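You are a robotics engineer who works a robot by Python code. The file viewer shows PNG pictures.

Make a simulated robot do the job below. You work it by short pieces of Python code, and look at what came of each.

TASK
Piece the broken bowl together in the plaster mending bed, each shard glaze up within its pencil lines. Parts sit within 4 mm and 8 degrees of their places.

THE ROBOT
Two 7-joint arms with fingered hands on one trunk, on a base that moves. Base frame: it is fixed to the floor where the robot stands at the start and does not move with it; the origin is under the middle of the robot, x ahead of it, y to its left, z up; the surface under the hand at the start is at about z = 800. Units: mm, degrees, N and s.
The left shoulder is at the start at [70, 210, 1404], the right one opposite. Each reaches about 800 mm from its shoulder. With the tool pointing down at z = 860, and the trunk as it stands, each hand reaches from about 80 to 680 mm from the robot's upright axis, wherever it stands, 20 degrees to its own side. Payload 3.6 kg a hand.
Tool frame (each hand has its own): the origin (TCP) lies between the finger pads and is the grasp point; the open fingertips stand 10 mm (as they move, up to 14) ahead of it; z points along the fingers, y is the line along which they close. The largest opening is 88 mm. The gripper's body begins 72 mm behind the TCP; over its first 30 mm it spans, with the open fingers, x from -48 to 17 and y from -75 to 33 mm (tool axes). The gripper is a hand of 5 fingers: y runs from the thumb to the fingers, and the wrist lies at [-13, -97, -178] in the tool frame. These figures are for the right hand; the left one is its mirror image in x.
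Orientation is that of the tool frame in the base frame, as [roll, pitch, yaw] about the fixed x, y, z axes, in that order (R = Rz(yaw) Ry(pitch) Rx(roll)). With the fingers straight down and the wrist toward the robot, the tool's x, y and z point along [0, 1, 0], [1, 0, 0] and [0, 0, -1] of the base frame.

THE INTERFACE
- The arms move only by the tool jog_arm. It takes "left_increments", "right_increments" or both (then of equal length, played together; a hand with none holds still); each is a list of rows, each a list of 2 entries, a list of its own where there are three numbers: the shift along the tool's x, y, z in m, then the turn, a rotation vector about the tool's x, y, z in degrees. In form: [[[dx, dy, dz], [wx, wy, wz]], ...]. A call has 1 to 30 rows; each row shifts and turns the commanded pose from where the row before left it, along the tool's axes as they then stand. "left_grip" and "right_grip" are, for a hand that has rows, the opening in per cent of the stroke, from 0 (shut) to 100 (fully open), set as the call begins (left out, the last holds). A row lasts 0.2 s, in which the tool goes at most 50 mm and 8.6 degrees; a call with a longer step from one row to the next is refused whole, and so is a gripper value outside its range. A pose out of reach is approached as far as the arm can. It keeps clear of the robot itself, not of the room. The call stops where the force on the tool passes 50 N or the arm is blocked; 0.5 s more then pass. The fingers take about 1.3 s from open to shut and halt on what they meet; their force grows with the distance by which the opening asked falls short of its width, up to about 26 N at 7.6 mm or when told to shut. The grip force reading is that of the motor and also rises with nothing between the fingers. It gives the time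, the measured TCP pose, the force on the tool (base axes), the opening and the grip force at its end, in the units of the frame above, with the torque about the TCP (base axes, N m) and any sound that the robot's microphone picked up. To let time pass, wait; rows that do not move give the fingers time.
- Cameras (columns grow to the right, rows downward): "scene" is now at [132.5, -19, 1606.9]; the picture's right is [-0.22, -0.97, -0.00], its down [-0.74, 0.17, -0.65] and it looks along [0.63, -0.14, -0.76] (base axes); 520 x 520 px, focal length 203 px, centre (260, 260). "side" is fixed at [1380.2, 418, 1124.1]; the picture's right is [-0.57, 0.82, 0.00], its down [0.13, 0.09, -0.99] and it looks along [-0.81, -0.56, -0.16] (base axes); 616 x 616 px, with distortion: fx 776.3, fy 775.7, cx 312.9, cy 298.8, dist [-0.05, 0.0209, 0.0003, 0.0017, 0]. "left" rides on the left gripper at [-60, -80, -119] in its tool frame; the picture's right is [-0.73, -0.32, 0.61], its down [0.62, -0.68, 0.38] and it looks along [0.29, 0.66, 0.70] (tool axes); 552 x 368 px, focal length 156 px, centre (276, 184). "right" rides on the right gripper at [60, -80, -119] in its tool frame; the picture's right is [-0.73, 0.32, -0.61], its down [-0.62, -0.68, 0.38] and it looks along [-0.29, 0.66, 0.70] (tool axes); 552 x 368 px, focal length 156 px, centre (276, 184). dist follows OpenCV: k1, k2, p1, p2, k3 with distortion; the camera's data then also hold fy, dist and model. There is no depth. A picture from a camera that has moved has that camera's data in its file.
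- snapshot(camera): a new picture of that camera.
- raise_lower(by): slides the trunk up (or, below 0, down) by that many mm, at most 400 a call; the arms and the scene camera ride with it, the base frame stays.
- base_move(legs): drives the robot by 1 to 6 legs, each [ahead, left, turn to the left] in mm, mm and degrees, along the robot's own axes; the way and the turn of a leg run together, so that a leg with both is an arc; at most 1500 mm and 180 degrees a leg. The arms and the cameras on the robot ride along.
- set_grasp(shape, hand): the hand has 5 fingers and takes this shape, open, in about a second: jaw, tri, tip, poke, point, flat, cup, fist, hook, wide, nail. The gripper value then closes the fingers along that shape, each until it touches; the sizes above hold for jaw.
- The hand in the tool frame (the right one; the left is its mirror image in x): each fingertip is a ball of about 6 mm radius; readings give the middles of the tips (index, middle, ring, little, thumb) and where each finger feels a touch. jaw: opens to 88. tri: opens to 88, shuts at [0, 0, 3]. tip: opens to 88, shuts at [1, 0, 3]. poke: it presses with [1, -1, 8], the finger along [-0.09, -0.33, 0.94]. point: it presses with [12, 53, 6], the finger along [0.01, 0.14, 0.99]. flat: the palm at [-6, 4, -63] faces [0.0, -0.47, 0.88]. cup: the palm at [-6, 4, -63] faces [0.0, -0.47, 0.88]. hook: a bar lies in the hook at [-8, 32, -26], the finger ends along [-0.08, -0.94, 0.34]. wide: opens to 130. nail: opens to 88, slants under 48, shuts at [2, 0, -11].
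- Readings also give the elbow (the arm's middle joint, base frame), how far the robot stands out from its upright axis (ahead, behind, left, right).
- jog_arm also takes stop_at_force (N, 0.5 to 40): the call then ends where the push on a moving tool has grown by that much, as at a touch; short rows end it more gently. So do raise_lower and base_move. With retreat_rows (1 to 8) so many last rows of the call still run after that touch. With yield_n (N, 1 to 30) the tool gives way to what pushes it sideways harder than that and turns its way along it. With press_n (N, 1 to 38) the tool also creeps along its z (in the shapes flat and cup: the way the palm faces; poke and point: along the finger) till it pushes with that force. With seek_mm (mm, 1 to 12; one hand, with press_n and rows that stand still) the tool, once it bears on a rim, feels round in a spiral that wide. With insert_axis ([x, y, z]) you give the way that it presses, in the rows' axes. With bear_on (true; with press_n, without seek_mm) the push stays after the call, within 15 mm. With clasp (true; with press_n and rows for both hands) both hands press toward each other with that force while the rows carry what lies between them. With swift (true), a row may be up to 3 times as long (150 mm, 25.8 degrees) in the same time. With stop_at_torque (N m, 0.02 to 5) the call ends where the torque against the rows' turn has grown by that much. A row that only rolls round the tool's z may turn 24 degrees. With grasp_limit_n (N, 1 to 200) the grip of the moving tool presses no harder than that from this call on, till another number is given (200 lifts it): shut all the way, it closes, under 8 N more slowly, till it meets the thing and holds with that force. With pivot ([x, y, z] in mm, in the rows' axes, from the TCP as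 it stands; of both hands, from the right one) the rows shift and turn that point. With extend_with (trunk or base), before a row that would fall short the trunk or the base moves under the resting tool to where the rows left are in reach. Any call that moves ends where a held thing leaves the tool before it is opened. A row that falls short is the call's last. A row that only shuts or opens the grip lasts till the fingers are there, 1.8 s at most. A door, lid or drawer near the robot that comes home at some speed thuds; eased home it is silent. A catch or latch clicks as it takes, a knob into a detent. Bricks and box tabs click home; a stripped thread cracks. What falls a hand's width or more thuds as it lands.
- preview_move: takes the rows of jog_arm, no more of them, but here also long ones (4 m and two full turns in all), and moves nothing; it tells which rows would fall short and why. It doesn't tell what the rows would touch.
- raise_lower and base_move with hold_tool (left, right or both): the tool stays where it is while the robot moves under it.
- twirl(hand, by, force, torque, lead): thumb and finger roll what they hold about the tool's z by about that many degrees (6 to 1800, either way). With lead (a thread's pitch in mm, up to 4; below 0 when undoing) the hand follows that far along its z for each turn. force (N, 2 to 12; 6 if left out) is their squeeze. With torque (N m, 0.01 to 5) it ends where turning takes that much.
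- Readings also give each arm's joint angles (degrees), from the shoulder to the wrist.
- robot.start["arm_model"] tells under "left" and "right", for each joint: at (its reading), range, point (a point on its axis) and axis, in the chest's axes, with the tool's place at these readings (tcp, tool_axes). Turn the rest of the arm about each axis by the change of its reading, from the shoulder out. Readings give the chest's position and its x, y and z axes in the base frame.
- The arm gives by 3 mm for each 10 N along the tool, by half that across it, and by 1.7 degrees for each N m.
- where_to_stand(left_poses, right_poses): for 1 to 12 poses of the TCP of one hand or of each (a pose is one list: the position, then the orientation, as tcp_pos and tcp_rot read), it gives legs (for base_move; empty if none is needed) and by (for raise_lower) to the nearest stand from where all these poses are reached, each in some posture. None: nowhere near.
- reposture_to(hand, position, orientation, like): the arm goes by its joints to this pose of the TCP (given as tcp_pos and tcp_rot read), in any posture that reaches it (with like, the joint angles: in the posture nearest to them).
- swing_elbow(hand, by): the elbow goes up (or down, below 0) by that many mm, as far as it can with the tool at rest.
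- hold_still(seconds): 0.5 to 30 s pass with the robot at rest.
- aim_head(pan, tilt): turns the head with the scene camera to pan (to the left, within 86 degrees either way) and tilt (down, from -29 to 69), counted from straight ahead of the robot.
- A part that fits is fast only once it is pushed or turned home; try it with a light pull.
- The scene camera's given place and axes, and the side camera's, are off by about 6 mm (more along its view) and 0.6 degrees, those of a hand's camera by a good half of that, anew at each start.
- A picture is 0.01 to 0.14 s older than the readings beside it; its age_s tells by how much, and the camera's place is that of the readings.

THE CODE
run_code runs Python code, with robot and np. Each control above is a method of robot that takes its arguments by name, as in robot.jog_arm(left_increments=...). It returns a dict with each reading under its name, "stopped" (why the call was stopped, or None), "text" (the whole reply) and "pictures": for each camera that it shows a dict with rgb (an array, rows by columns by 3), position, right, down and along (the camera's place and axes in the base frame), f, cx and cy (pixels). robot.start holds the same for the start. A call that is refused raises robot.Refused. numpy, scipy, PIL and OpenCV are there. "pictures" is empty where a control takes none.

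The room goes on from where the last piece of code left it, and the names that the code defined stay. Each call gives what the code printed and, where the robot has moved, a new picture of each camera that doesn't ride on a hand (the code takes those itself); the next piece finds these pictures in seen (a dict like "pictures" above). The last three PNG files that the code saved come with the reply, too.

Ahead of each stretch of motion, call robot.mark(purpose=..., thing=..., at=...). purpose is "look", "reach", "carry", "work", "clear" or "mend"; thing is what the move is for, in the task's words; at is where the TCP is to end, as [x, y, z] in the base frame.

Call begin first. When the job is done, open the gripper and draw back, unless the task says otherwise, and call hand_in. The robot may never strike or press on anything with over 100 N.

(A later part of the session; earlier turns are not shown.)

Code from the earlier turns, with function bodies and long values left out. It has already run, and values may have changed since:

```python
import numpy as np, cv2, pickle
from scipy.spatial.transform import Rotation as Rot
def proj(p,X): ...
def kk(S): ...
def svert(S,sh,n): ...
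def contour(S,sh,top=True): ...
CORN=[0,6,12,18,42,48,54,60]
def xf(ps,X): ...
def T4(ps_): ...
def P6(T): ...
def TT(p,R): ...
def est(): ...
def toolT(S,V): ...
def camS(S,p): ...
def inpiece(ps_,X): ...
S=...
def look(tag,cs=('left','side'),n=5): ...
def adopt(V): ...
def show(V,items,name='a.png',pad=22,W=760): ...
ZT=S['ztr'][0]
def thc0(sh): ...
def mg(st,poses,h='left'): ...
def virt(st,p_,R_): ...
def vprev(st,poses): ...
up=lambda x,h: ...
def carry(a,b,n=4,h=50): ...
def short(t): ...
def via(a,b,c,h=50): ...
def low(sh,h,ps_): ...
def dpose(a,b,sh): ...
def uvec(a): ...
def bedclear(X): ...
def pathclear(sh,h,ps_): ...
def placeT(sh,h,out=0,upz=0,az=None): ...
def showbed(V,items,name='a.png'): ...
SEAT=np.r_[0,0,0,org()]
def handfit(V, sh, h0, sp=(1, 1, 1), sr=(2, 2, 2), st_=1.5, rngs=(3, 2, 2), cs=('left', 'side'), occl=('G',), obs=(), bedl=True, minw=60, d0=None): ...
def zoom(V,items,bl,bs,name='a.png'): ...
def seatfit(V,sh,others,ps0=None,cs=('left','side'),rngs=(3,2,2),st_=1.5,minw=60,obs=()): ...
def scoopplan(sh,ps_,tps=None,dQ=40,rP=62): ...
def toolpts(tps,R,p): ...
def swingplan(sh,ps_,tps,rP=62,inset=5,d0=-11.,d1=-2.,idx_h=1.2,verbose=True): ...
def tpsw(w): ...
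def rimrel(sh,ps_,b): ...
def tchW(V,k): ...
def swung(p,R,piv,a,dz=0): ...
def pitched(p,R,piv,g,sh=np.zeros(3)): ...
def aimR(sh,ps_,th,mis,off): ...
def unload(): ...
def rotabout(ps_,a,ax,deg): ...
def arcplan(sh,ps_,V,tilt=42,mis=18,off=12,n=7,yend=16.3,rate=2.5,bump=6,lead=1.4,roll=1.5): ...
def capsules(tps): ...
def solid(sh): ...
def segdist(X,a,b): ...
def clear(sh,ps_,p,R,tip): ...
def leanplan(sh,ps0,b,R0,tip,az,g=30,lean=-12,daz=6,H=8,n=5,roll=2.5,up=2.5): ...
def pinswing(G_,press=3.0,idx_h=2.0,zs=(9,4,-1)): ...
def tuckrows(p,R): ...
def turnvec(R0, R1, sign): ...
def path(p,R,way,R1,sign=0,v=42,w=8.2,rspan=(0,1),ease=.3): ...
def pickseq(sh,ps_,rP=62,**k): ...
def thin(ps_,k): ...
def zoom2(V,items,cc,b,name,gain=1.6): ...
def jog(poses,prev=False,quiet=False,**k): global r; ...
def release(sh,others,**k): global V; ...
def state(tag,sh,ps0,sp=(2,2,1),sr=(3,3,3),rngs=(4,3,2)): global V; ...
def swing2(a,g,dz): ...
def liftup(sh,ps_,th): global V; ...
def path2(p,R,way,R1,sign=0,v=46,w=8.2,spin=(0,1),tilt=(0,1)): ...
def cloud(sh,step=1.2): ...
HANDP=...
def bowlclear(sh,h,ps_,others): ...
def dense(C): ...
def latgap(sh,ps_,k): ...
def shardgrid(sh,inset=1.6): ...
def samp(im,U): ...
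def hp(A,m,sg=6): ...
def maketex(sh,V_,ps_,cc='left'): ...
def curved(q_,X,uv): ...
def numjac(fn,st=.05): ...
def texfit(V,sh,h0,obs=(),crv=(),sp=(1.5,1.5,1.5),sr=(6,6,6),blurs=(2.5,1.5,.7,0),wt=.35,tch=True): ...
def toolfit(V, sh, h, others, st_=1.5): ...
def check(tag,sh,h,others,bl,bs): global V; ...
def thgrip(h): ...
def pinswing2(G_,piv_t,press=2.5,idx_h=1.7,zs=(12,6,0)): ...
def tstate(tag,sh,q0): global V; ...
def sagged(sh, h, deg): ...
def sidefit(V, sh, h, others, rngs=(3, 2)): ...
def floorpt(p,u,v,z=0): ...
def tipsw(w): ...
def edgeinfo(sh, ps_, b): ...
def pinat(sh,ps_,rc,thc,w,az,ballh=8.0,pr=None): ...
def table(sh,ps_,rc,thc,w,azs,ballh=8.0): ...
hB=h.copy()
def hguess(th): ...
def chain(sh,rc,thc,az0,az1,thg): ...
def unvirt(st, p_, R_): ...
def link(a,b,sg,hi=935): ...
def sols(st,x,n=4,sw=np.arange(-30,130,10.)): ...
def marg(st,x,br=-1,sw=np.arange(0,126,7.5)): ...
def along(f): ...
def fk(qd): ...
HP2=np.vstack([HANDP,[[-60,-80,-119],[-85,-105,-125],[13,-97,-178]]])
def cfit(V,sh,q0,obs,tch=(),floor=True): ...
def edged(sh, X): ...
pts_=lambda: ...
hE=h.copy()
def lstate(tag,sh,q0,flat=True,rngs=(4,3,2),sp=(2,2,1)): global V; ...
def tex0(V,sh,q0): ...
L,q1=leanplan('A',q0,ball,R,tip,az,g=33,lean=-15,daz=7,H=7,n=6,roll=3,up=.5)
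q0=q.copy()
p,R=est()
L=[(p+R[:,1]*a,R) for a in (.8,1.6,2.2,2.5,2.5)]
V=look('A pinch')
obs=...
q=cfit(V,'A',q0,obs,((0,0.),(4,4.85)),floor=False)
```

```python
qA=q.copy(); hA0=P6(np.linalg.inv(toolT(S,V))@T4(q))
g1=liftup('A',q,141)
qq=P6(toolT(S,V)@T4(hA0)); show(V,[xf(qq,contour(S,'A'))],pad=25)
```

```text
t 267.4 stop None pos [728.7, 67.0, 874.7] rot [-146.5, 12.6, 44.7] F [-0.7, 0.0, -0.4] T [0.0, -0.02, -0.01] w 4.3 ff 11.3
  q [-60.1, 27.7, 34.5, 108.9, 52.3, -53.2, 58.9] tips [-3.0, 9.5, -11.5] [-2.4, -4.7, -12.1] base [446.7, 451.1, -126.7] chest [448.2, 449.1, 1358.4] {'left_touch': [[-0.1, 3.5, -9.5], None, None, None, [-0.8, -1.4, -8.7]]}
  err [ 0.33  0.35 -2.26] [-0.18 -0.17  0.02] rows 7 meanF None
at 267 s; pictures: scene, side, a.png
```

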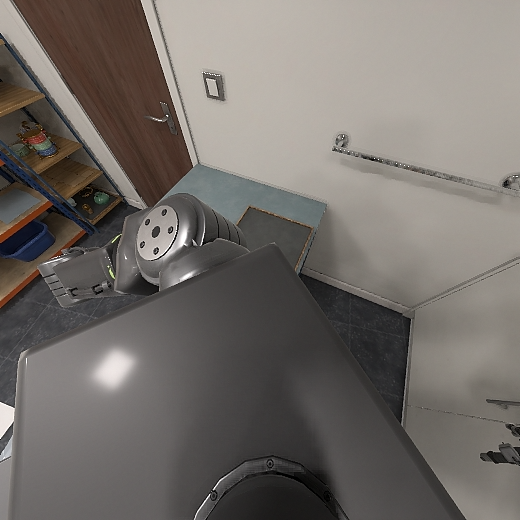

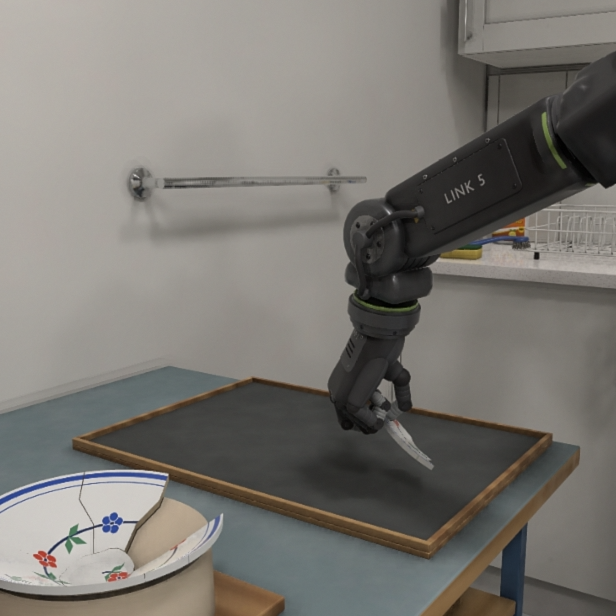

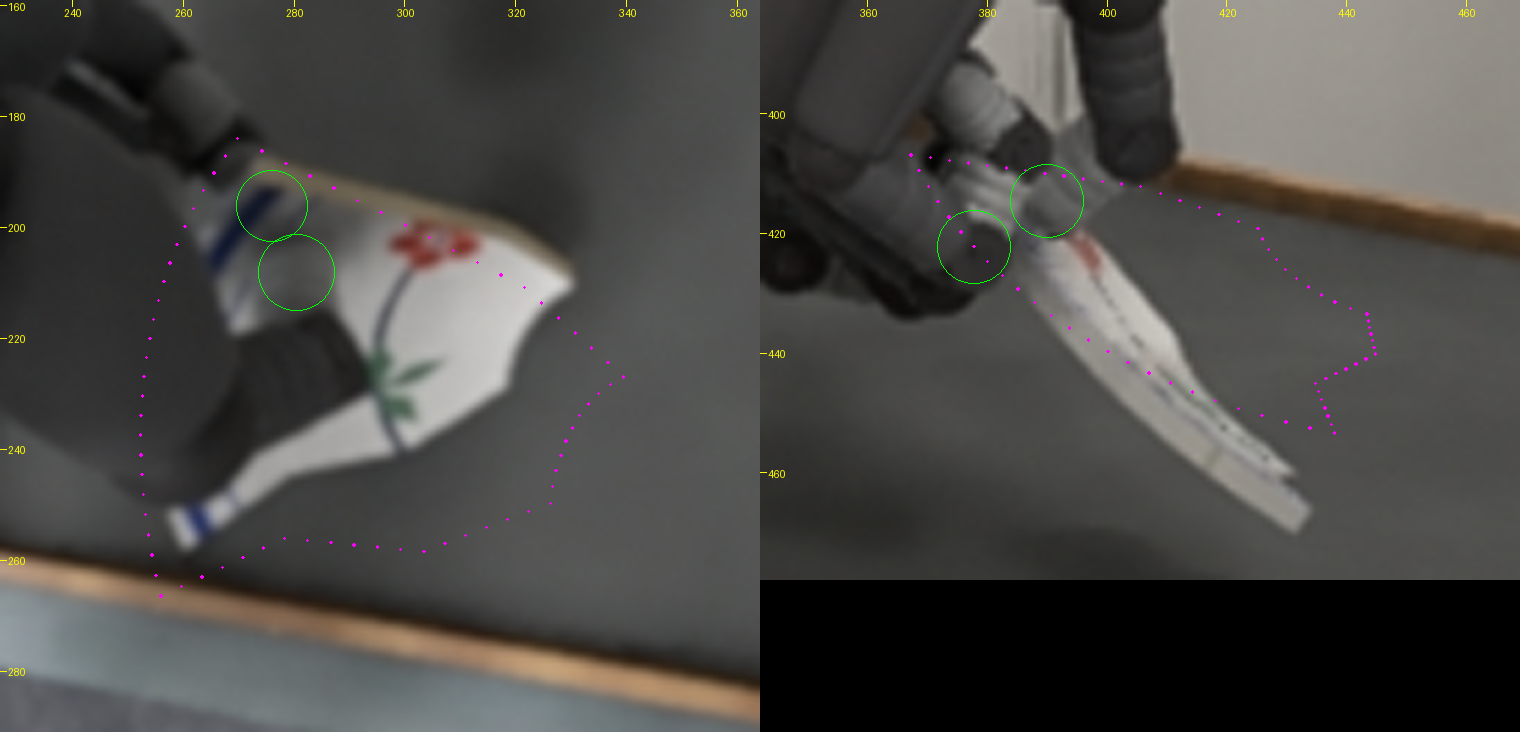

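```python
obs=[('left','Lr',(260.5,258)),('left','Rr',(272.5,190)),('left','Li',(319,228.5)),('left','Ri',(330.5,210.5)),('side','Lr',(434,466.5)),('side','Lrb',(431.5,470))]
q=cfit(V,'A',g1,obs,((0,0.),(4,4.85)),floor=False)
print(edged('A',inpiece(q,pts_())).round(1)); print((xf(q,contour(S,'A',False))[:,2]-ZT)[CORN].round(1))
h=P6(np.linalg.inv(toolT(S,V))@T4(q))
q2,h2=texfit(V,'A',h,obs)
print(edged('A',inpiece(q2,pts_())).round(1)); print(h,h2)
show(V,[xf(q2,contour(S,'A')),xf(q2,contour(S,'A',False))],pad=20)
for hh in (h,h2):
    p1,R1=placeT('A',hh,5,15); print(p1,Rot.from_matrix(R1).as_euler('xyz',degrees=True))
```

```text
res [ 0.8 -1.  -0.2  1.9 -0.6  0.3  0.4  0.3  0.2 -1.3 -0.5 -0.4  1.3  1.1]
[[140.8  11.4  -5.   13.5]
 [143.1  13.    0.9  16.7]
 [140.7  12.5   9.2  13.4]
 [142.8  14.7   5.6  16.2]]
[38.5 57.  73.2 88.8 42.1 39.  29.8 26. ]
texfit inhand [ 0.37  0.66  0.32 -0.11  0.29 -0.57] rms 0.44 obs [array([ 0.2, -0.5]), array([-0.4,  0.9]), array([-1. , -0.1]), array([-0.6, -0.2]), array([ 0.2, -0.5]), array([-0.3,  0.1])] touch [[142.8, 13.0, 1.6], [142.5, 14.6, 6.3]]
  to seat: radial 267.0 tang 50.4 over-surface -169.3 turn [  -9.89  -46.37 -164.93]
[[140.4  11.4  -4.3  13. ]
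 [142.8  13.    1.6  16.2]
 [140.4  12.4   9.9  13. ]
 [142.5  14.6   6.3  15.8]]
[  1.    -2.55   1.39 -31.05 -17.16  68.28] [  0.99  -2.54   1.39 -30.45 -16.05  68.79]
[986.23  48.32 889.99] [-127.11  -13.62 -143.96]
[986.78  48.54 890.6 ] [-126.97  -12.99 -144.08]
at 267 s; pictures: a.png
```

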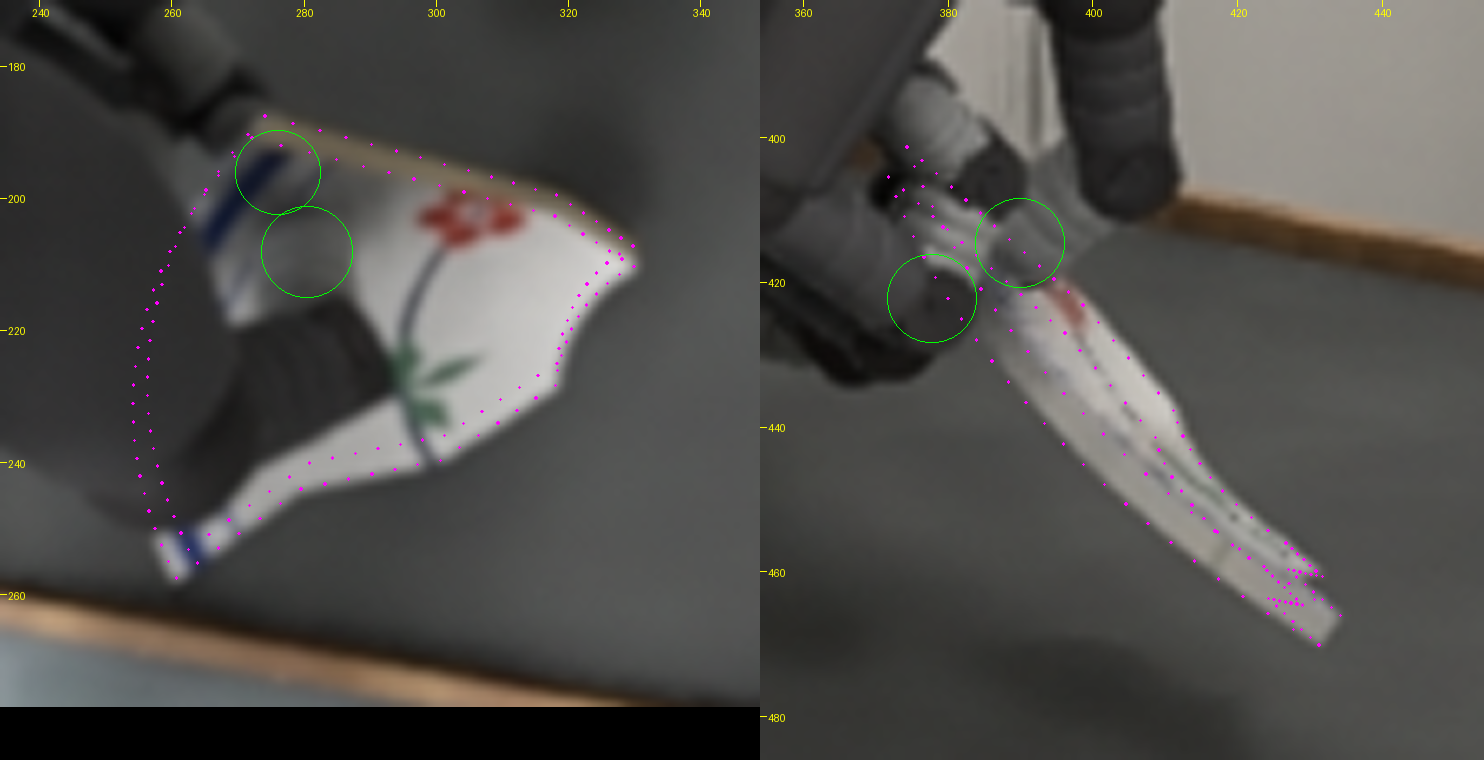

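```python
h=h2.copy()
print(HANDP.shape,HP2.shape,kk(S)); print(HANDP.round())
print(hE,hB)
for sh,hh in (('A',h),('E',hE),('B',hB)):
    print(sh,edged(sh,inpiece(hh,np.array([[-3,9.5,-11.5],[-2.4,-4.7,-12.1]]))).round(1).tolist())
    for o in (0,2,3,4,5,6,8):
        p1,R1=placeT(sh,hh,o,0); X=p1+HANDP@R1.T; 
        print(o,'idx',np.round(bedclear((p1+R1@np.array([-3,9.5,-11.5]))[None]),1),'hand',np.round(bedclear(X),1))
```

```text
(11, 3) (14, 3) 0.6181891679419337
[[ -3.   7. -11.]
 [ -2.  21. -14.]
 [ -2.  35. -33.]
 [  8.  38. -26.]
 [  7.   4. -26.]
 [ 22.  34. -32.]
 [ 21.   0. -33.]
 [ 35.  25. -38.]
 [ 33.  -3. -38.]
 [ -2.  -7. -12.]
 [ -2. -22. -16.]]
[  1.75  -1.77   1.44 -52.65 -14.74  58.28] [  2.    -0.46   0.72 -46.34  -2.88  67.59]
A [[140.4, 11.4, -4.3, 13.0], [140.4, 12.4, 9.9, 13.0]]
0 idx 1.8 hand 1.9
2 idx 4.0 hand 3.6
3 idx 5.1 hand 4.6
4 idx 6.2 hand 5.7
5 idx 7.3 hand 6.8
6 idx 8.5 hand 7.9
8 idx 10.7 hand 10.1
E [[192.1, 10.5, -1.4, 4.3], [191.2, 11.7, 12.7, 3.3]]
0 idx 3.3 hand 4.8
2 idx 5.2 hand 6.1
3 idx 6.2 hand 6.9
4 idx 7.3 hand 7.8
5 idx 8.4 hand 8.7
6 idx 9.5 hand 9.7
8 idx 11.7 hand 11.7
B [[256.8, 9.0, -4.8, 26.8], [256.2, 7.7, 9.3, 26.6]]
0 idx 4.2 hand 3.9
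2 idx 6.4 hand 6.1
3 idx 7.5 hand 7.2
4 idx 8.7 hand 8.3
5 idx 9.8 hand 9.5
6 idx 10.9 hand 10.6
8 idx 13.2 hand 12.9
at 267 s; pictures: none, as the robot has not moved
```

```python
p,R=est(); OTH='GFCDBE'
hs=sagged('A',h,4)
p1,R1=placeT('A',h,6,17); print(p1,Rot.from_matrix(R1).as_euler('xyz',degrees=True))
for way,rs in (([[790,75,915],[900,68,935],p1+[-14,6,22],p1],(0,.85)),([[800,72,912],[910,66,930],p1+[-12,5,18],p1],(0,.88))):
    L=path(p,R,way,R1,sign=1,v=34,w=7.6,rspan=rs)
    print(len(L),jog(L,prev=True)[:600])
    for hh in (h,sagged('A',h,10)):
        print('low',low('A',hh,L).round()); print('bed',pathclear('A',hh,L).round()); print(bowlclear('A',hh,L,OTH))
    print('hand-bed',np.round([bedclear(x[0]+HANDP@x[1].T)-6.5 for x in L]))
```

```text
[985.85  48.89 893.22] [-126.97  -12.99 -144.08]
29 every row is in reach
left fingertips at the last pose, as now bent (base frame): [[979.0, 62.0, 892.0], [963.0, 78.0, 925.0], [951.0, 75.0, 933.0], [942.0, 71.0, 938.0], [985.0, 56.0, 903.0]]
low [837. 841. 845. 850. 856. 861. 866. 871. 876. 880. 883. 887. 891. 894. 897. 899. 901. 901. 900. 899. 896. 893. 889. 886. 882. 877. 871. 866. 862.]
bed [221. 219. 215. 211. 205. 198. 191. 183. 174. 166. 156. 145. 130. 115. 100.  84.  68.  54.  40.  30.  25.  22.  24.  28.  29.  27.  24.  20.  17.]
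[[221. 218. 214. 209. 202. 195. 188. 181. 174. 166. 155. 142. 127. 112.  96.  80.  66.  55.  47.  36.  25.  21.  20.  22.  22.  19.  16.  13.  10.]
 [182. 180. 178. 173. 168. 164. 160. 157. 150. 142. 135. 127. 120. 114. 107. 101.  93.  84.  75.  65.  56.  47.  39.  33.  28.  22.  17.  13.  11.]]
low [831. 834. 838. 843. 848. 854. 859. 864. 868. 872. 875. 879. 883. 886. 888. 890. 892. 892. 892. 890. 887. 884. 881. 877. 874. 868. 863. 858. 853.]
bed [222. 220. 217. 212. 207. 200. 192. 184. 176. 167. 155. 141. 126. 112.  96.  80.  65.  50.  37.  25.  17.  13.  12.  16.  17.  14.  11.   7.   4.]
[[222. 219. 215. 210. 204. 197. 190. 183. 175. 165. 152. 139. 125. 110.  95.  81.  68.  59.  52.  40.  30.  23.  19.  17.  15.  12.   9.   6.   4.]
 [182. 180. 178. 173. 168. 164. 160. 157. 150. 142. 135. 127. 120. 114. 107. 101.  93.  84.  75.  65.  56.  47.  39.  33.  28.  22.  17.  13.  11.]]
hand-bed [181. 180. 177. 174. 169. 163. 158. 152. 147. 142. 137. 132. 127. 122. 116. 108. 100.  93.  85.  75.  67.  59.  51.  44.  38.  32.  25.  20.  15.]
29 every row is in reach
left fingertips at the last pose, as now bent (base frame): [[979.0, 62.0, 892.0], [963.0, 78.0, 925.0], [951.0, 75.0, 933.0], [943.0, 71.0, 938.0], [986.0, 56.0, 903.0]]
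low [837. 840. 844. 848. 852. 857. 861. 866. 870. 874. 877. 881. 884. 888. 890. 893. 895. 896. 896. 895. 893. 890. 887. 883. 880. 876. 871. 866. 862.]
bed [220. 218. 214. 209. 203. 195. 187. 179. 170. 161. 152. 141. 128. 113.  99.  84.  68.  53.  40.  29.  23.  19.  18.  23.  26.  26.  23.  20.  17.]
[[221. 217. 213. 207. 200. 192. 185. 177. 169. 161. 152. 139. 125. 111.  96.  80.  66.  54.  45.  38.  26.  19.  16.  17.  19.  18.  16.  13.  10.]
 [182. 180. 177. 172. 166. 161. 156. 151. 146. 138. 130. 122. 115. 108. 101.  95.  89.  81.  72.  63.  54.  45.  38.  31.  26.  21.  17.  13.  11.]]
low [830. 833. 837. 841. 845. 849. 854. 858. 862. 866. 869. 873. 876. 879. 882. 884. 886. 887. 887. 886. 884. 882. 878. 875. 872. 867. 862. 858. 853.]
bed [221. 219. 215. 211. 204. 197. 189. 180. 172. 163. 152. 139. 124. 110.  95.  80.  64.  50.  37.  24.  15.  11.   8.  11.  14.  13.  10.   7.   4.]
[[222. 219. 214. 208. 201. 194. 186. 179. 171. 161. 150. 136. 123. 109.  95.  80.  68.  57.  50.  43.  31.  23.  18.  15.  13.  11.   9.   6.   4.]
 [182. 180. 177. 172. 166. 161. 156. 151. 146. 138. 130. 122. 115. 108. 101.  95.  89.  81.  72.  63.  54.  45.  38.  31.  26.  21.  17.  13.  11.]]
hand-bed [181. 179. 175. 172. 167. 160. 154. 148. 142. 136. 130. 125. 120. 115. 110. 103.  96.  89.  82.  73.  65.  57.  50.  43.  37.  31.  25.  20.  15.]
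at 267 s; pictures: scene, side
```

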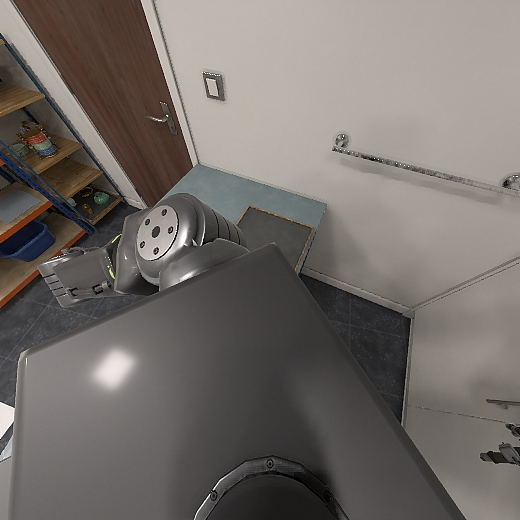

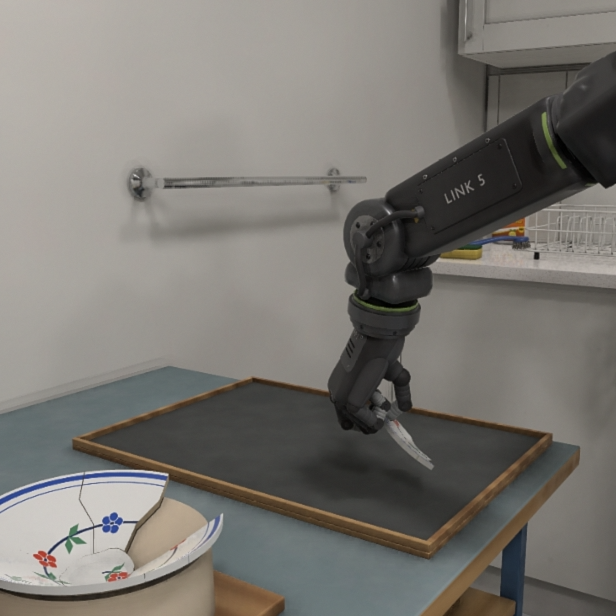

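```python
def droop(sh,h,deg):
    c=inpiece(h,np.array([-2,1,-11.]))[0]; m=cloud(sh).mean(0); d=(m-c)*[1,1,0]; d/=np.linalg.norm(d); ax=np.cross([0,0,1],d)
    Rr=Rot.from_rotvec(ax*np.radians(deg)).as_matrix(); return P6(T4(h)@TT(c-Rr@c,Rr))
p1,R1=placeT('A',droop('A',h,4),6,23); print(p1,Rot.from_matrix(R1).as_euler('xyz',degrees=True))
L=path(p,R,[[790,75,918],[900,68,943],p1+[-15,6,21],p1],R1,sign=1,v=34,w=7.6,rspan=(0,.85))
print(len(L),jog(L,prev=True)[:600])
for hh in (h,droop('A',h,6),droop('A',h,15)):
    print('low',low('A',hh,L).round()); print('bed',pathclear('A',hh,L).round()[-12:]); print(bowlclear('A',hh,L,OTH)[:,-12:])
```

```text
[985.88  48.56 899.91] [-123.38  -14.96 -144.94]
30 every row is in reach
left fingertips at the last pose, as now bent (base frame): [[979.0, 62.0, 898.0], [962.0, 80.0, 929.0], [951.0, 77.0, 937.0], [942.0, 74.0, 943.0], [985.0, 57.0, 910.0]]
low [837. 841. 846. 851. 856. 861. 867. 873. 878. 882. 887. 891. 896. 900. 904. 907. 909. 911. 911. 910. 907. 904. 900. 896. 893. 889. 884. 879. 874. 870.]
bed [56. 45. 37. 33. 30. 34. 37. 36. 33. 30. 27. 24.]
[[56. 49. 37. 28. 26. 26. 28. 26. 24. 21. 18. 15.]
 [86. 77. 67. 58. 50. 42. 36. 30. 24. 19. 15. 12.]]
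low [834. 838. 842. 847. 852. 858. 863. 869. 874. 878. 883. 887. 891. 896. 899. 902. 904. 906. 906. 905. 903. 900. 896. 893. 889. 886. 881. 876. 871. 867.]
bed [53. 42. 34. 29. 25. 28. 31. 32. 30. 27. 24. 21.]
[[56. 49. 36. 27. 24. 24. 25. 24. 22. 19. 16. 13.]
 [86. 77. 67. 58. 50. 42. 36. 30. 24. 19. 15. 12.]]
low [831. 835. 839. 843. 848. 854. 859. 864. 869. 873. 877. 881. 886. 890. 893. 896. 898. 899. 899. 898. 896. 893. 889. 886. 883. 879. 874. 869. 864. 860.]
bed [48. 38. 30. 24. 18. 20. 23. 23. 21. 18. 15. 13.]
[[57. 48. 37. 30. 25. 23. 21. 19. 16. 13. 10.  7.]
 [86. 77. 67. 58. 50. 42. 36. 30. 24. 19. 15. 12.]]
at 267 s; pictures: scene, side
```

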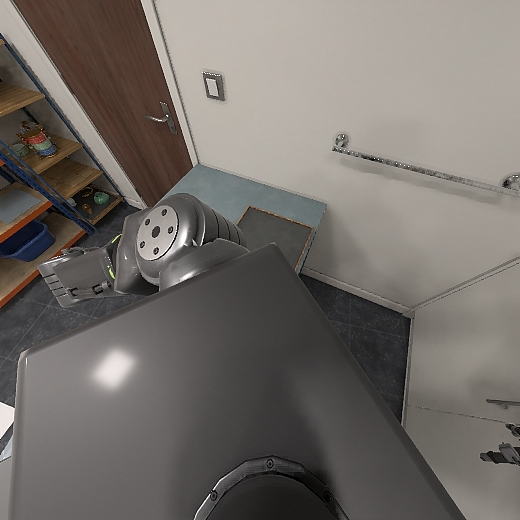

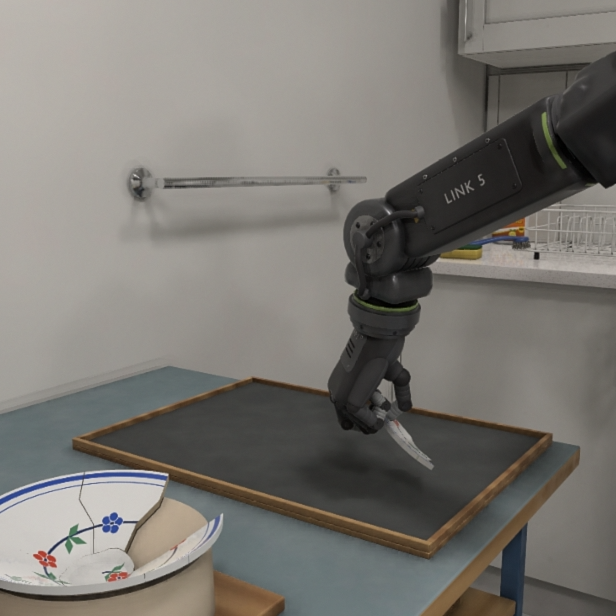

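```python
hA=h.copy()
robot.mark(purpose='carry',thing='last shard of the bowl, to its place in the mending bed',at=p1.round().tolist())
jog(L,left_grip=0,grasp_limit_n=12.5)
V=look('A hover'); qq=P6(toolT(S,V)@T4(h)); show(V,[xf(qq,contour(S,'A')),xf(SEAT,contour(S,'A'))],pad=25)
```

```text
t 273.9 stop None pos [983.5, 48.2, 898.8] rot [-123.2, -14.8, -145.0] F [-1.2, -0.4, -0.6] T [0.04, -0.01, 0.01] w 2.3 ff 12.1
  q [-33.1, 11.7, 81.6, 81.4, 52.6, -71.0, 169.5] tips [-3.0, 9.0, -11.2] [-3.2, -4.4, -11.2] base [446.7, 451.2, -126.7] chest [448.5, 449.2, 1358.1] {'left_touch': [[-1.7, 4.8, -8.1], None, None, None, [-1.4, 0.3, -9.5]]}
  err [-2.38 -0.36 -1.11] [-0.05 -0.24 -0.01] rows 30 meanF None
at 274 s; pictures: scene, side, a.png
```

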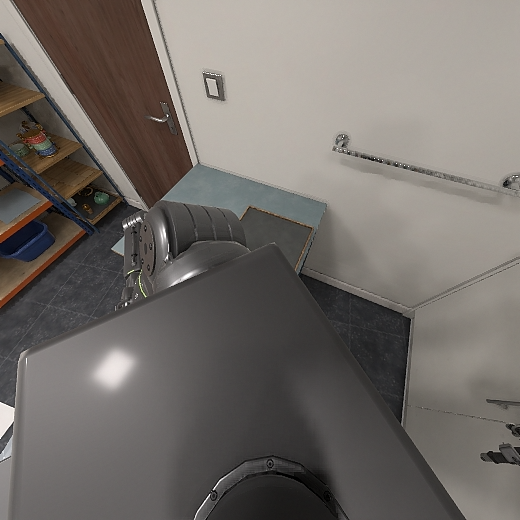

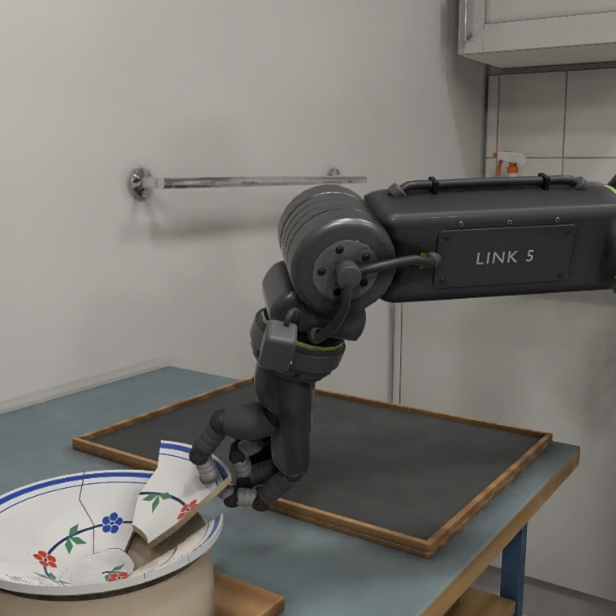

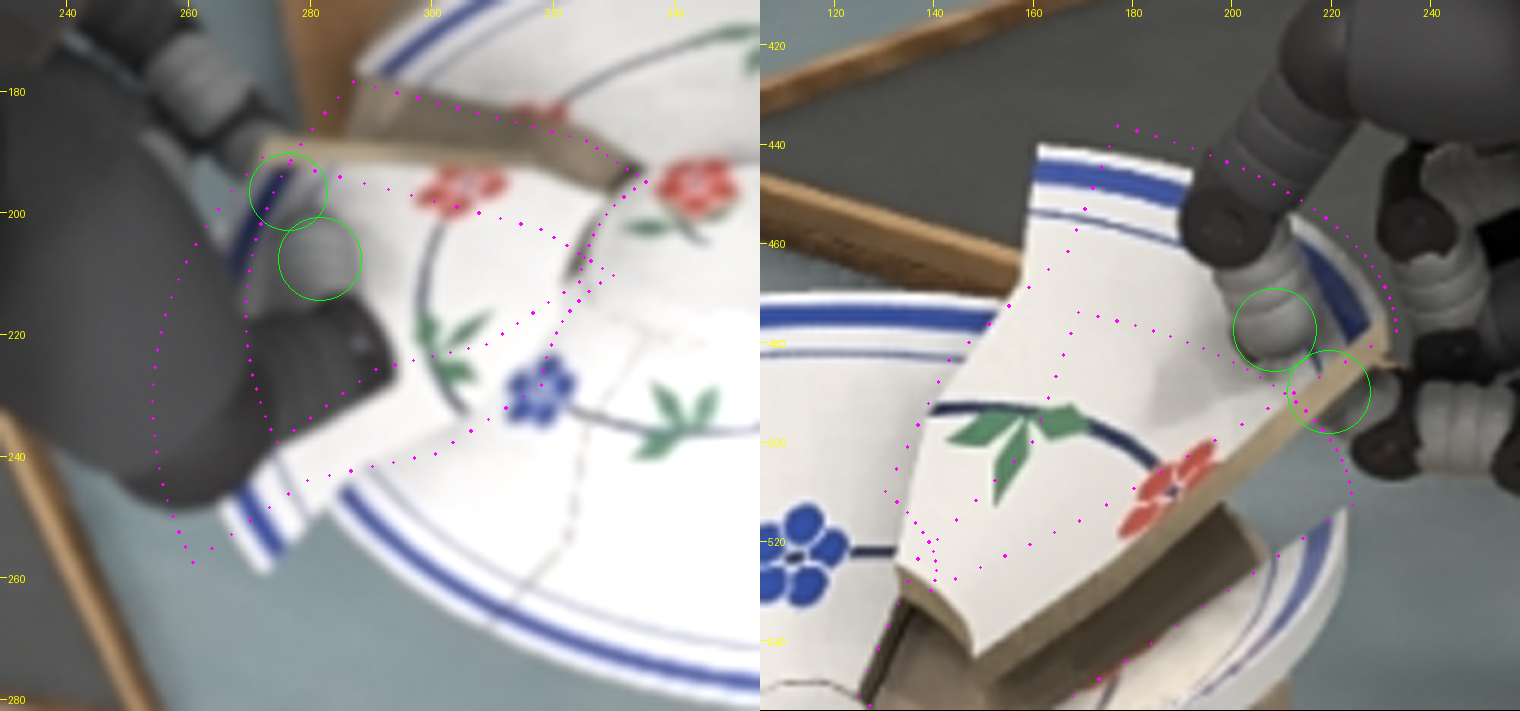

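```python
obs=[('left','Lr',(272.5,259.5)),('left','Rr',(272.5,191.5)),('left','Ri',(329.5,197)),('side','Lr',(161,440)),('side','Li',(132.5,524.5)),('side','Ri',(148.5,543.5)),('side','Rr',(229.5,476.5))]
q=cfit(V,'A',qq,obs,((0,0.),(4,4.85)),floor=False)
h=P6(np.linalg.inv(toolT(S,V))@T4(q))
toolfit(V,'A',h,OTH)
q,h=texfit(V,'A',h,obs)
print(edged('A',inpiece(q,pts_())).round(1)); print(h,hA)
show(V,[xf(q,contour(S,'A')),xf(SEAT,contour(S,'A'))],pad=20)
p1,R1=placeT('A',h,5,7); print(p1,Rot.from_matrix(R1).as_euler('xyz',degrees=True))
print('turn in hand',Rot.from_matrix(T4(h)[:3,:3]@T4(hA)[:3,:3].T).as_rotvec(degrees=True))
```

```text
res [ 0.3  1.9  0.4  1.5 -0.3  3.6  1.3  0.9  0.2  1.2 -1.   2.6  3.6 -0.3 -0.7 -1.3]
tool [ 0.1  -1.46  1.44  0.42 -0.12 -0.28] n 0 [0, 21, 33, 22, 22, 13] rms 0.60
texfit inhand [ 0.01  1.12 -0.04 -0.27 -0.15 -0.25] rms 0.51 obs [array([0.1, 0.1]), array([-0.3, -0. ]), array([-0.9,  1.1]), array([0.2, 0.1]), array([0. , 0.1]), array([-0.7,  0.6]), array([ 1.3, -1.8])] touch [[142.5, 13.8, 0.6], [142.7, 12.2, 5.1]]
  to seat: radial 4.2 tang 0.5 over-surface 22.3 turn [0.27 8.76 7.98]
[[140.4  11.8  -3.4  13. ]
 [142.5  13.8   0.6  15.8]
 [141.3  11.2  10.   14.2]
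 [142.7  12.2   5.1  16.1]]
[  0.68  -2.51   1.53 -40.57  -0.71  67.87] [  0.99  -2.54   1.39 -30.45 -16.05  68.79]
[984.7   47.79 884.72] [-118.75   -7.07 -154.06]
turn in hand [ -6.44  -5.06 -10.3 ]
at 274 s; pictures: a.png
```

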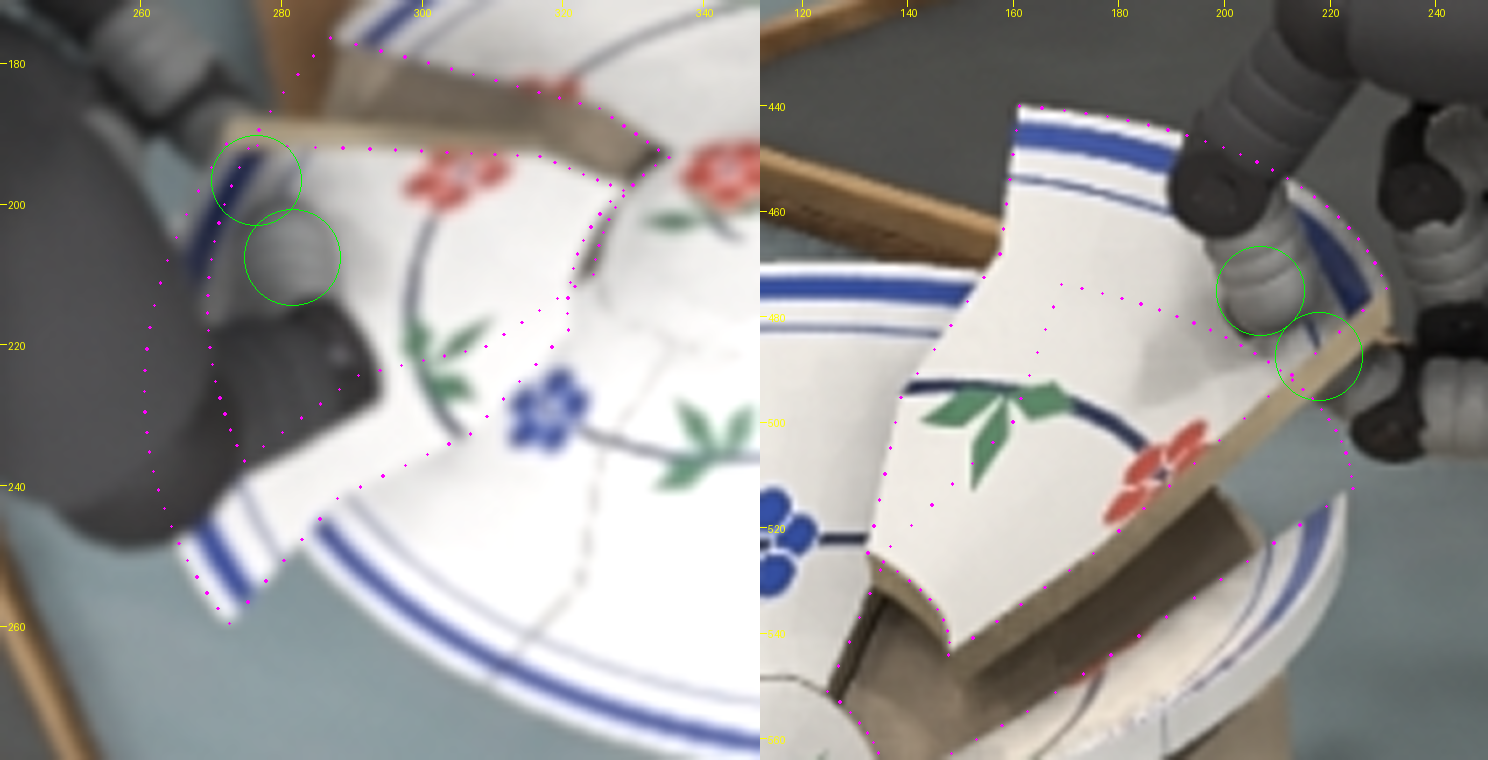

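```python
print([j['range'] for j in robot.start['arm_model']['left']['joints']] if 'joints' in robot.start['arm_model']['left'] else robot.start['arm_model']['left'].keys())
adopt(V); p,R=est()
p1,R1=placeT('A',h,5,9)
L=path(p,R,[p1],R1,v=4,w=2.6,rspan=(0,.85))
print(len(L),jog(L,prev=True)[:900])
print('bed',pathclear('A',h,L).round()); print(bowlclear('A',h,L,OTH))
for o,u_ in ((5,9),(4.5,5),(4.2,2),(4,0)):
    x=placeT('A',h,o,u_); qx=P6(TT(*x)@T4(h)); print(o,u_,'gapC %.1f gapE %.1f'%(latgap('A',qx,'C'),latgap('A',qx,'E')),bowlclear('A',h,[x],OTH).ravel(),'hand-bed',round(bedclear(x[0]+HANDP@x[1].T),1), round(bedclear((x[0]+x[1]@np.array([-3,9,-11.2]))[None]),1))
```

```text
dict_keys(['at', 'range', 'point', 'axis', 'slides', 'tcp', 'tool_axes'])
6 every row is in reach
left fingertips at the last pose, as now bent (base frame): [[982.0, 63.0, 883.0], [963.0, 85.0, 912.0], [950.0, 83.0, 918.0], [940.0, 82.0, 923.0], [986.0, 59.0, 895.0]]
bed [13. 13. 12. 11. 10.  9.]
[[ 9.  8.  7.  6.  4.  3.]
 [13. 12. 11. 10.  9.  9.]]
5 9 gapC 2.2 gapE 1.7 [3. 9.] hand-bed 14.6 14.1
4.5 5 gapC 2.0 gapE 1.6 [1. 9.] hand-bed 11.0 10.1
4.2 2 gapC 1.9 gapE 1.5 [2. 9.] hand-bed 8.0 7.3
4 0 gapC 1.9 gapE 1.5 [1. 9.] hand-bed 6.1 5.8
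at 274 s; pictures: scene, side
```

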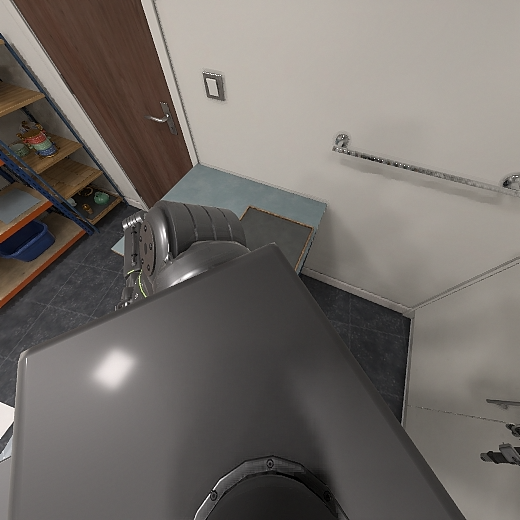

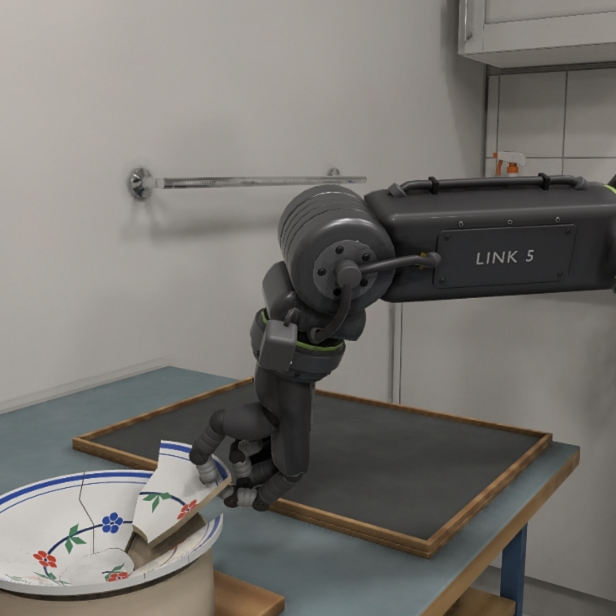

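```python
p1,R1=placeT('A',h,6.5,9.5)
L=path(p,R,[p1],R1,v=4,w=2.6,rspan=(0,.85))
t=jog(L,prev=True); assert t.startswith('every'),t
print(bowlclear('A',h,L,OTH))
robot.mark(purpose='carry',thing='last shard of the bowl, to its place in the mending bed',at=p1.round().tolist())
jog(L,stop_at_force=3)
V=look('A level'); toolfit(V,'A',h,OTH); qq=P6(toolT(S,V)@T4(h)); show(V,[xf(qq,contour(S,'A')),xf(SEAT,contour(S,'A'))],pad=20)
```

```text
[[ 9.  8.  7.  6.  5.  4.]
 [13. 12. 12. 10. 10. 10.]]
t 275.5 stop None pos [984.7, 50.5, 887.3] rot [-118.1, -7.5, -153.8] F [-0.2, 0.3, -0.3] T [0.03, -0.02, -0.01] w 2.4 ff 12.6
  q [-33.6, 9.4, 79.2, 81.8, 50.3, -63.8, 159.9] tips [-3.0, 9.0, -11.2] [-3.9, -4.0, -12.1] base [446.7, 451.2, -126.7] chest [448.3, 449.3, 1358.1] {'left_touch': [[-1.8, 5.2, -8.7], None, None, None, [-2.2, -0.5, -9.0]]}
  err [ 1.4   2.17 -0.85] [-0.77  0.1   0.35] rows 6 meanF None
tool [ 0.91  0.65  1.33  0.25 -0.03 -0.77] n 0 [0, 21, 37, 24, 22, 20] rms 0.57
at 275 s; pictures: scene, side, a.png
```

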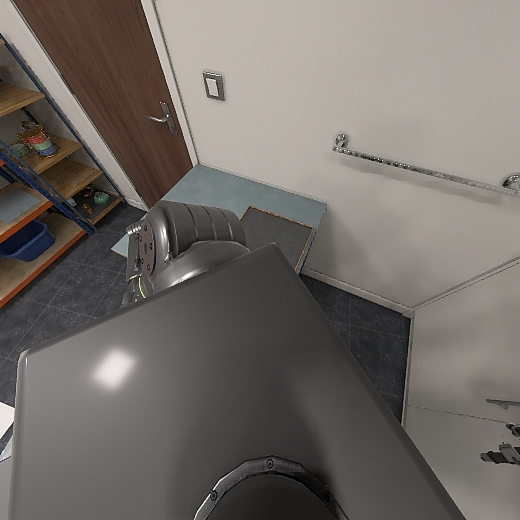

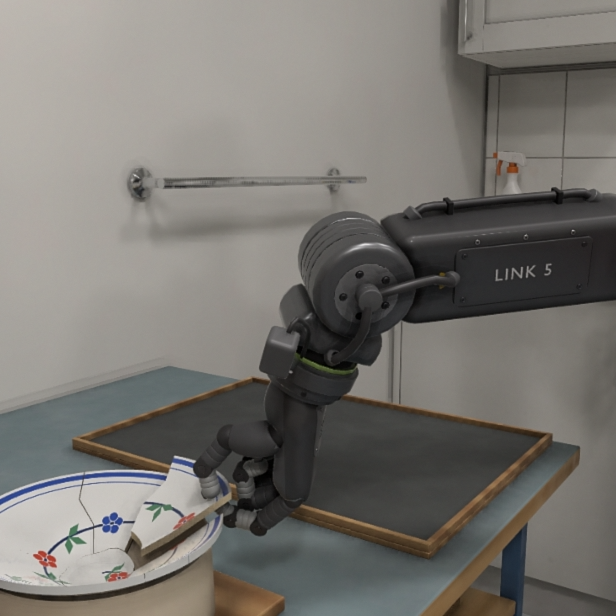

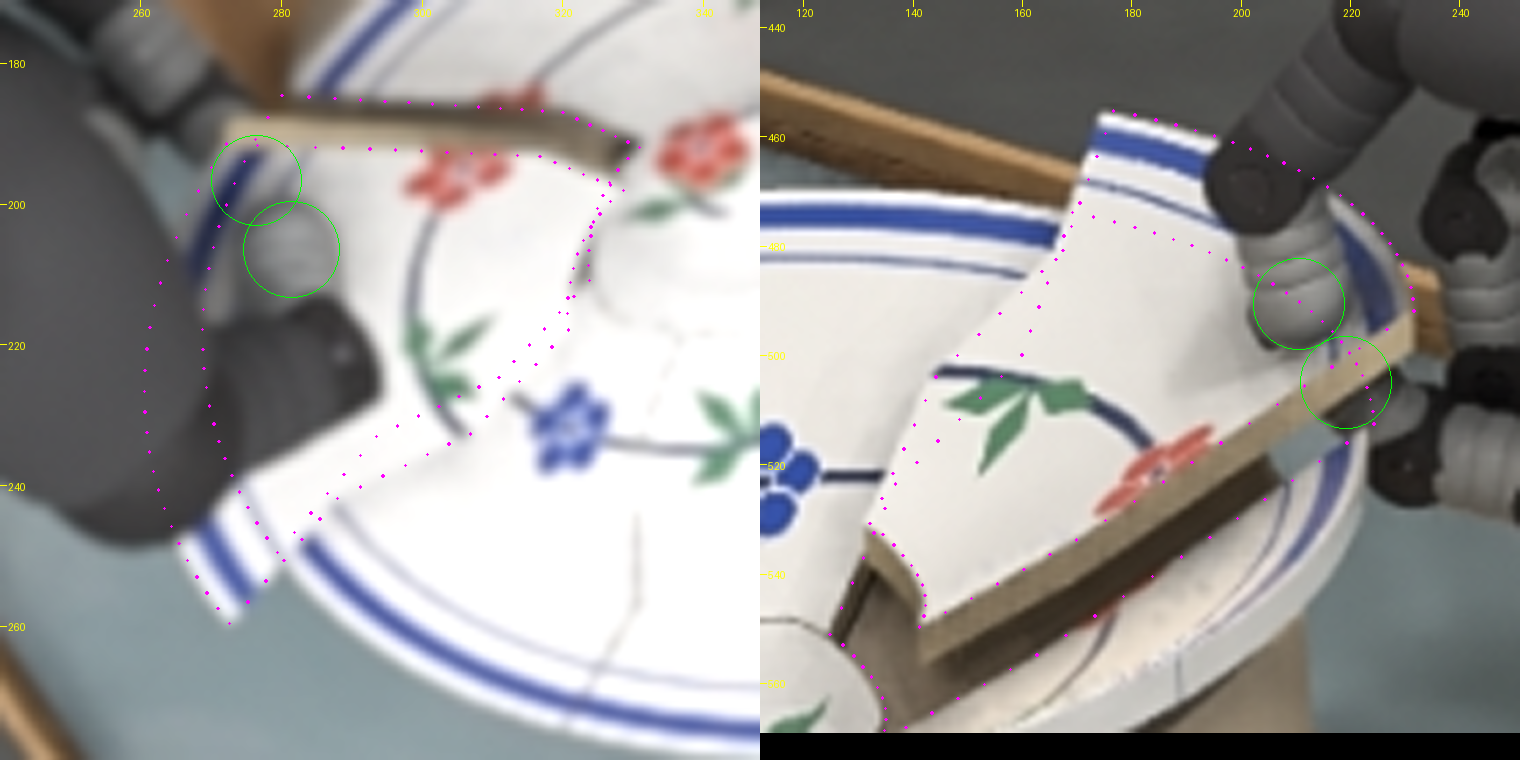

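```python
obs=[('left','Lr',(272.5,259.5)),('left','Rr',(272.5,191.5)),('side','Lr',(174.2,455.5)),('side','Li',(131.5,531)),('side','Ri',(141.5,549.3)),('side','Rr',(230.7,491.5)),('side','Rib',(142,556.3))]
q,h3=texfit(V,'A',h,obs)
print(h,h3)
print('gapC %.1f gapE %.1f'%(latgap('A',q,'C'),latgap('A',q,'E')))
for k in 'GFCDBE':
    e,w=dpose(S['b'+k],SEAT,k); print(k,e.round(1),np.round(w,1))
zoom2(V,[xf(q,contour(S,'A')),xf(SEAT,contour(S,'A'))],'side',(110,440,250,590),'a.png',1.2)
```

```text
texfit inhand [ 0.06 -0.17 -0.14 -0.17 -0.41  0.08] rms 0.49 obs [array([ 0.4, -0. ]), array([-0.5,  0.3]), array([2.1, 0.1]), array([ 0.7, -0.1]), array([-0.1,  0.4]), array([ 1.1, -0.2]), array([-0.3,  1. ])] touch [[142.2, 13.5, 0.1], [142.4, 13.1, 5.8]]
  to seat: radial 5.8 tang -1.4 over-surface 11.3 turn [ 0.37 -0.13 -0.37]
[  0.68  -2.51   1.53 -40.57  -0.71  67.87] [  0.67  -2.51   1.54 -41.07  -0.7   67.45]
gapC 1.0 gapE 3.2
G [ 0.1 -0.   0. ] [-0.   0.   0.3]
F [-0.  -0.8  0.1] [-0.2  0.2 -0.7]
C [-0.   0.8  0.3] [-0.2 -0.9  0.9]
D [ 1.3 -0.7  1.1] [ 0.1 -0.3 -0.2]
B [0. 0. 0.] [0. 0. 0.]
E [0. 0. 0.] [0. 0. 0.]
at 275 s; pictures: a.png
```

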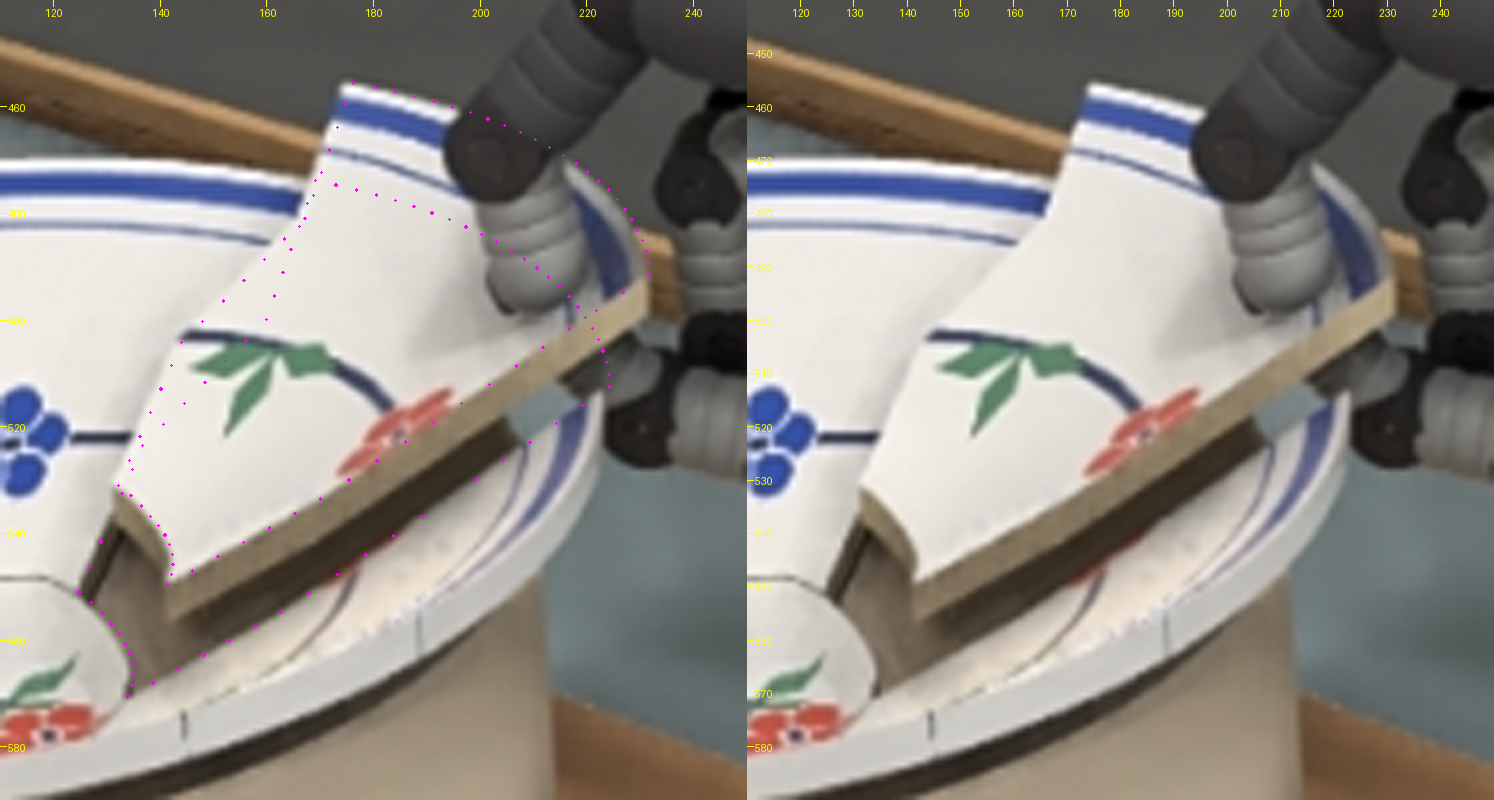

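```python
h=h3.copy(); adopt(V); p,R=est()
tg=np.cross([0,0,1],uvec(thc0('A')))
L=[]
for o,u_,tt in ((5.9,10,-.5),(5.9,8,.3),(5.8,5.8,.4),(5.5,3.6,.4),(5,1.9,.3),(4.6,.8,.2)):
    pp,RR=placeT('A',h,o,u_); L.append((pp+tg*tt,RR))
t=jog(L,prev=True); assert t.startswith('every'),t
print([(round(latgap('A',P6(TT(*x)@T4(h)),'C'),1),round(latgap('A',P6(TT(*x)@T4(h)),'E'),1)) for x in L])
robot.mark(purpose='carry',thing='last shard of the bowl, set into the mending bed',at=L[-1][0].round().tolist())
jog(L,stop_at_force=2.5)
V=look('A down'); toolfit(V,'A',h,OTH); qq=P6(toolT(S,V)@T4(h)); show(V,[xf(qq,contour(S,'A')),xf(SEAT,contour(S,'A'))],pad=20)
e,w=dpose(qq,SEAT,'A'); u=uvec(thc0('A')); print(e@u,e@tg,e[2]-kk(S)*(e@u),w)
```

```text
[(2.0, 2.3), (2.8, 1.5), (2.8, 1.4), (2.7, 1.4), (2.5, 1.4), (2.3, 1.4)]
t 277.1 stop None pos [984.5, 47.9, 877.4] rot [-118.3, -7.6, -153.6] F [0.4, 0.1, 0.2] T [-0.05, -0.01, 0.02] w 2.5 ff 12.4
  q [-32.7, 9.8, 78.8, 79.3, 50.3, -62.3, 158.6] tips [-3.0, 9.0, -11.2] [-3.9, -4.0, -12.1] base [446.7, 451.2, -126.7] chest [448.2, 449.4, 1358.1] {'left_touch': [[-2.8, 4.7, -10.0], None, None, None, [-1.0, 0.6, -6.9]]}
  err [-0.48  0.5  -0.7 ] [-0.34  0.13  0.83] rows 6 meanF None
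tool [-0.19  0.15  1.2   0.42 -0.02 -0.04] n 0 [0, 22, 24, 24, 22, 22] rms 0.54
4.873080963064133 0.04262994222301269 1.4653744619115612 [0.32 0.   0.16]
at 277 s; pictures: scene, side, a.png
```

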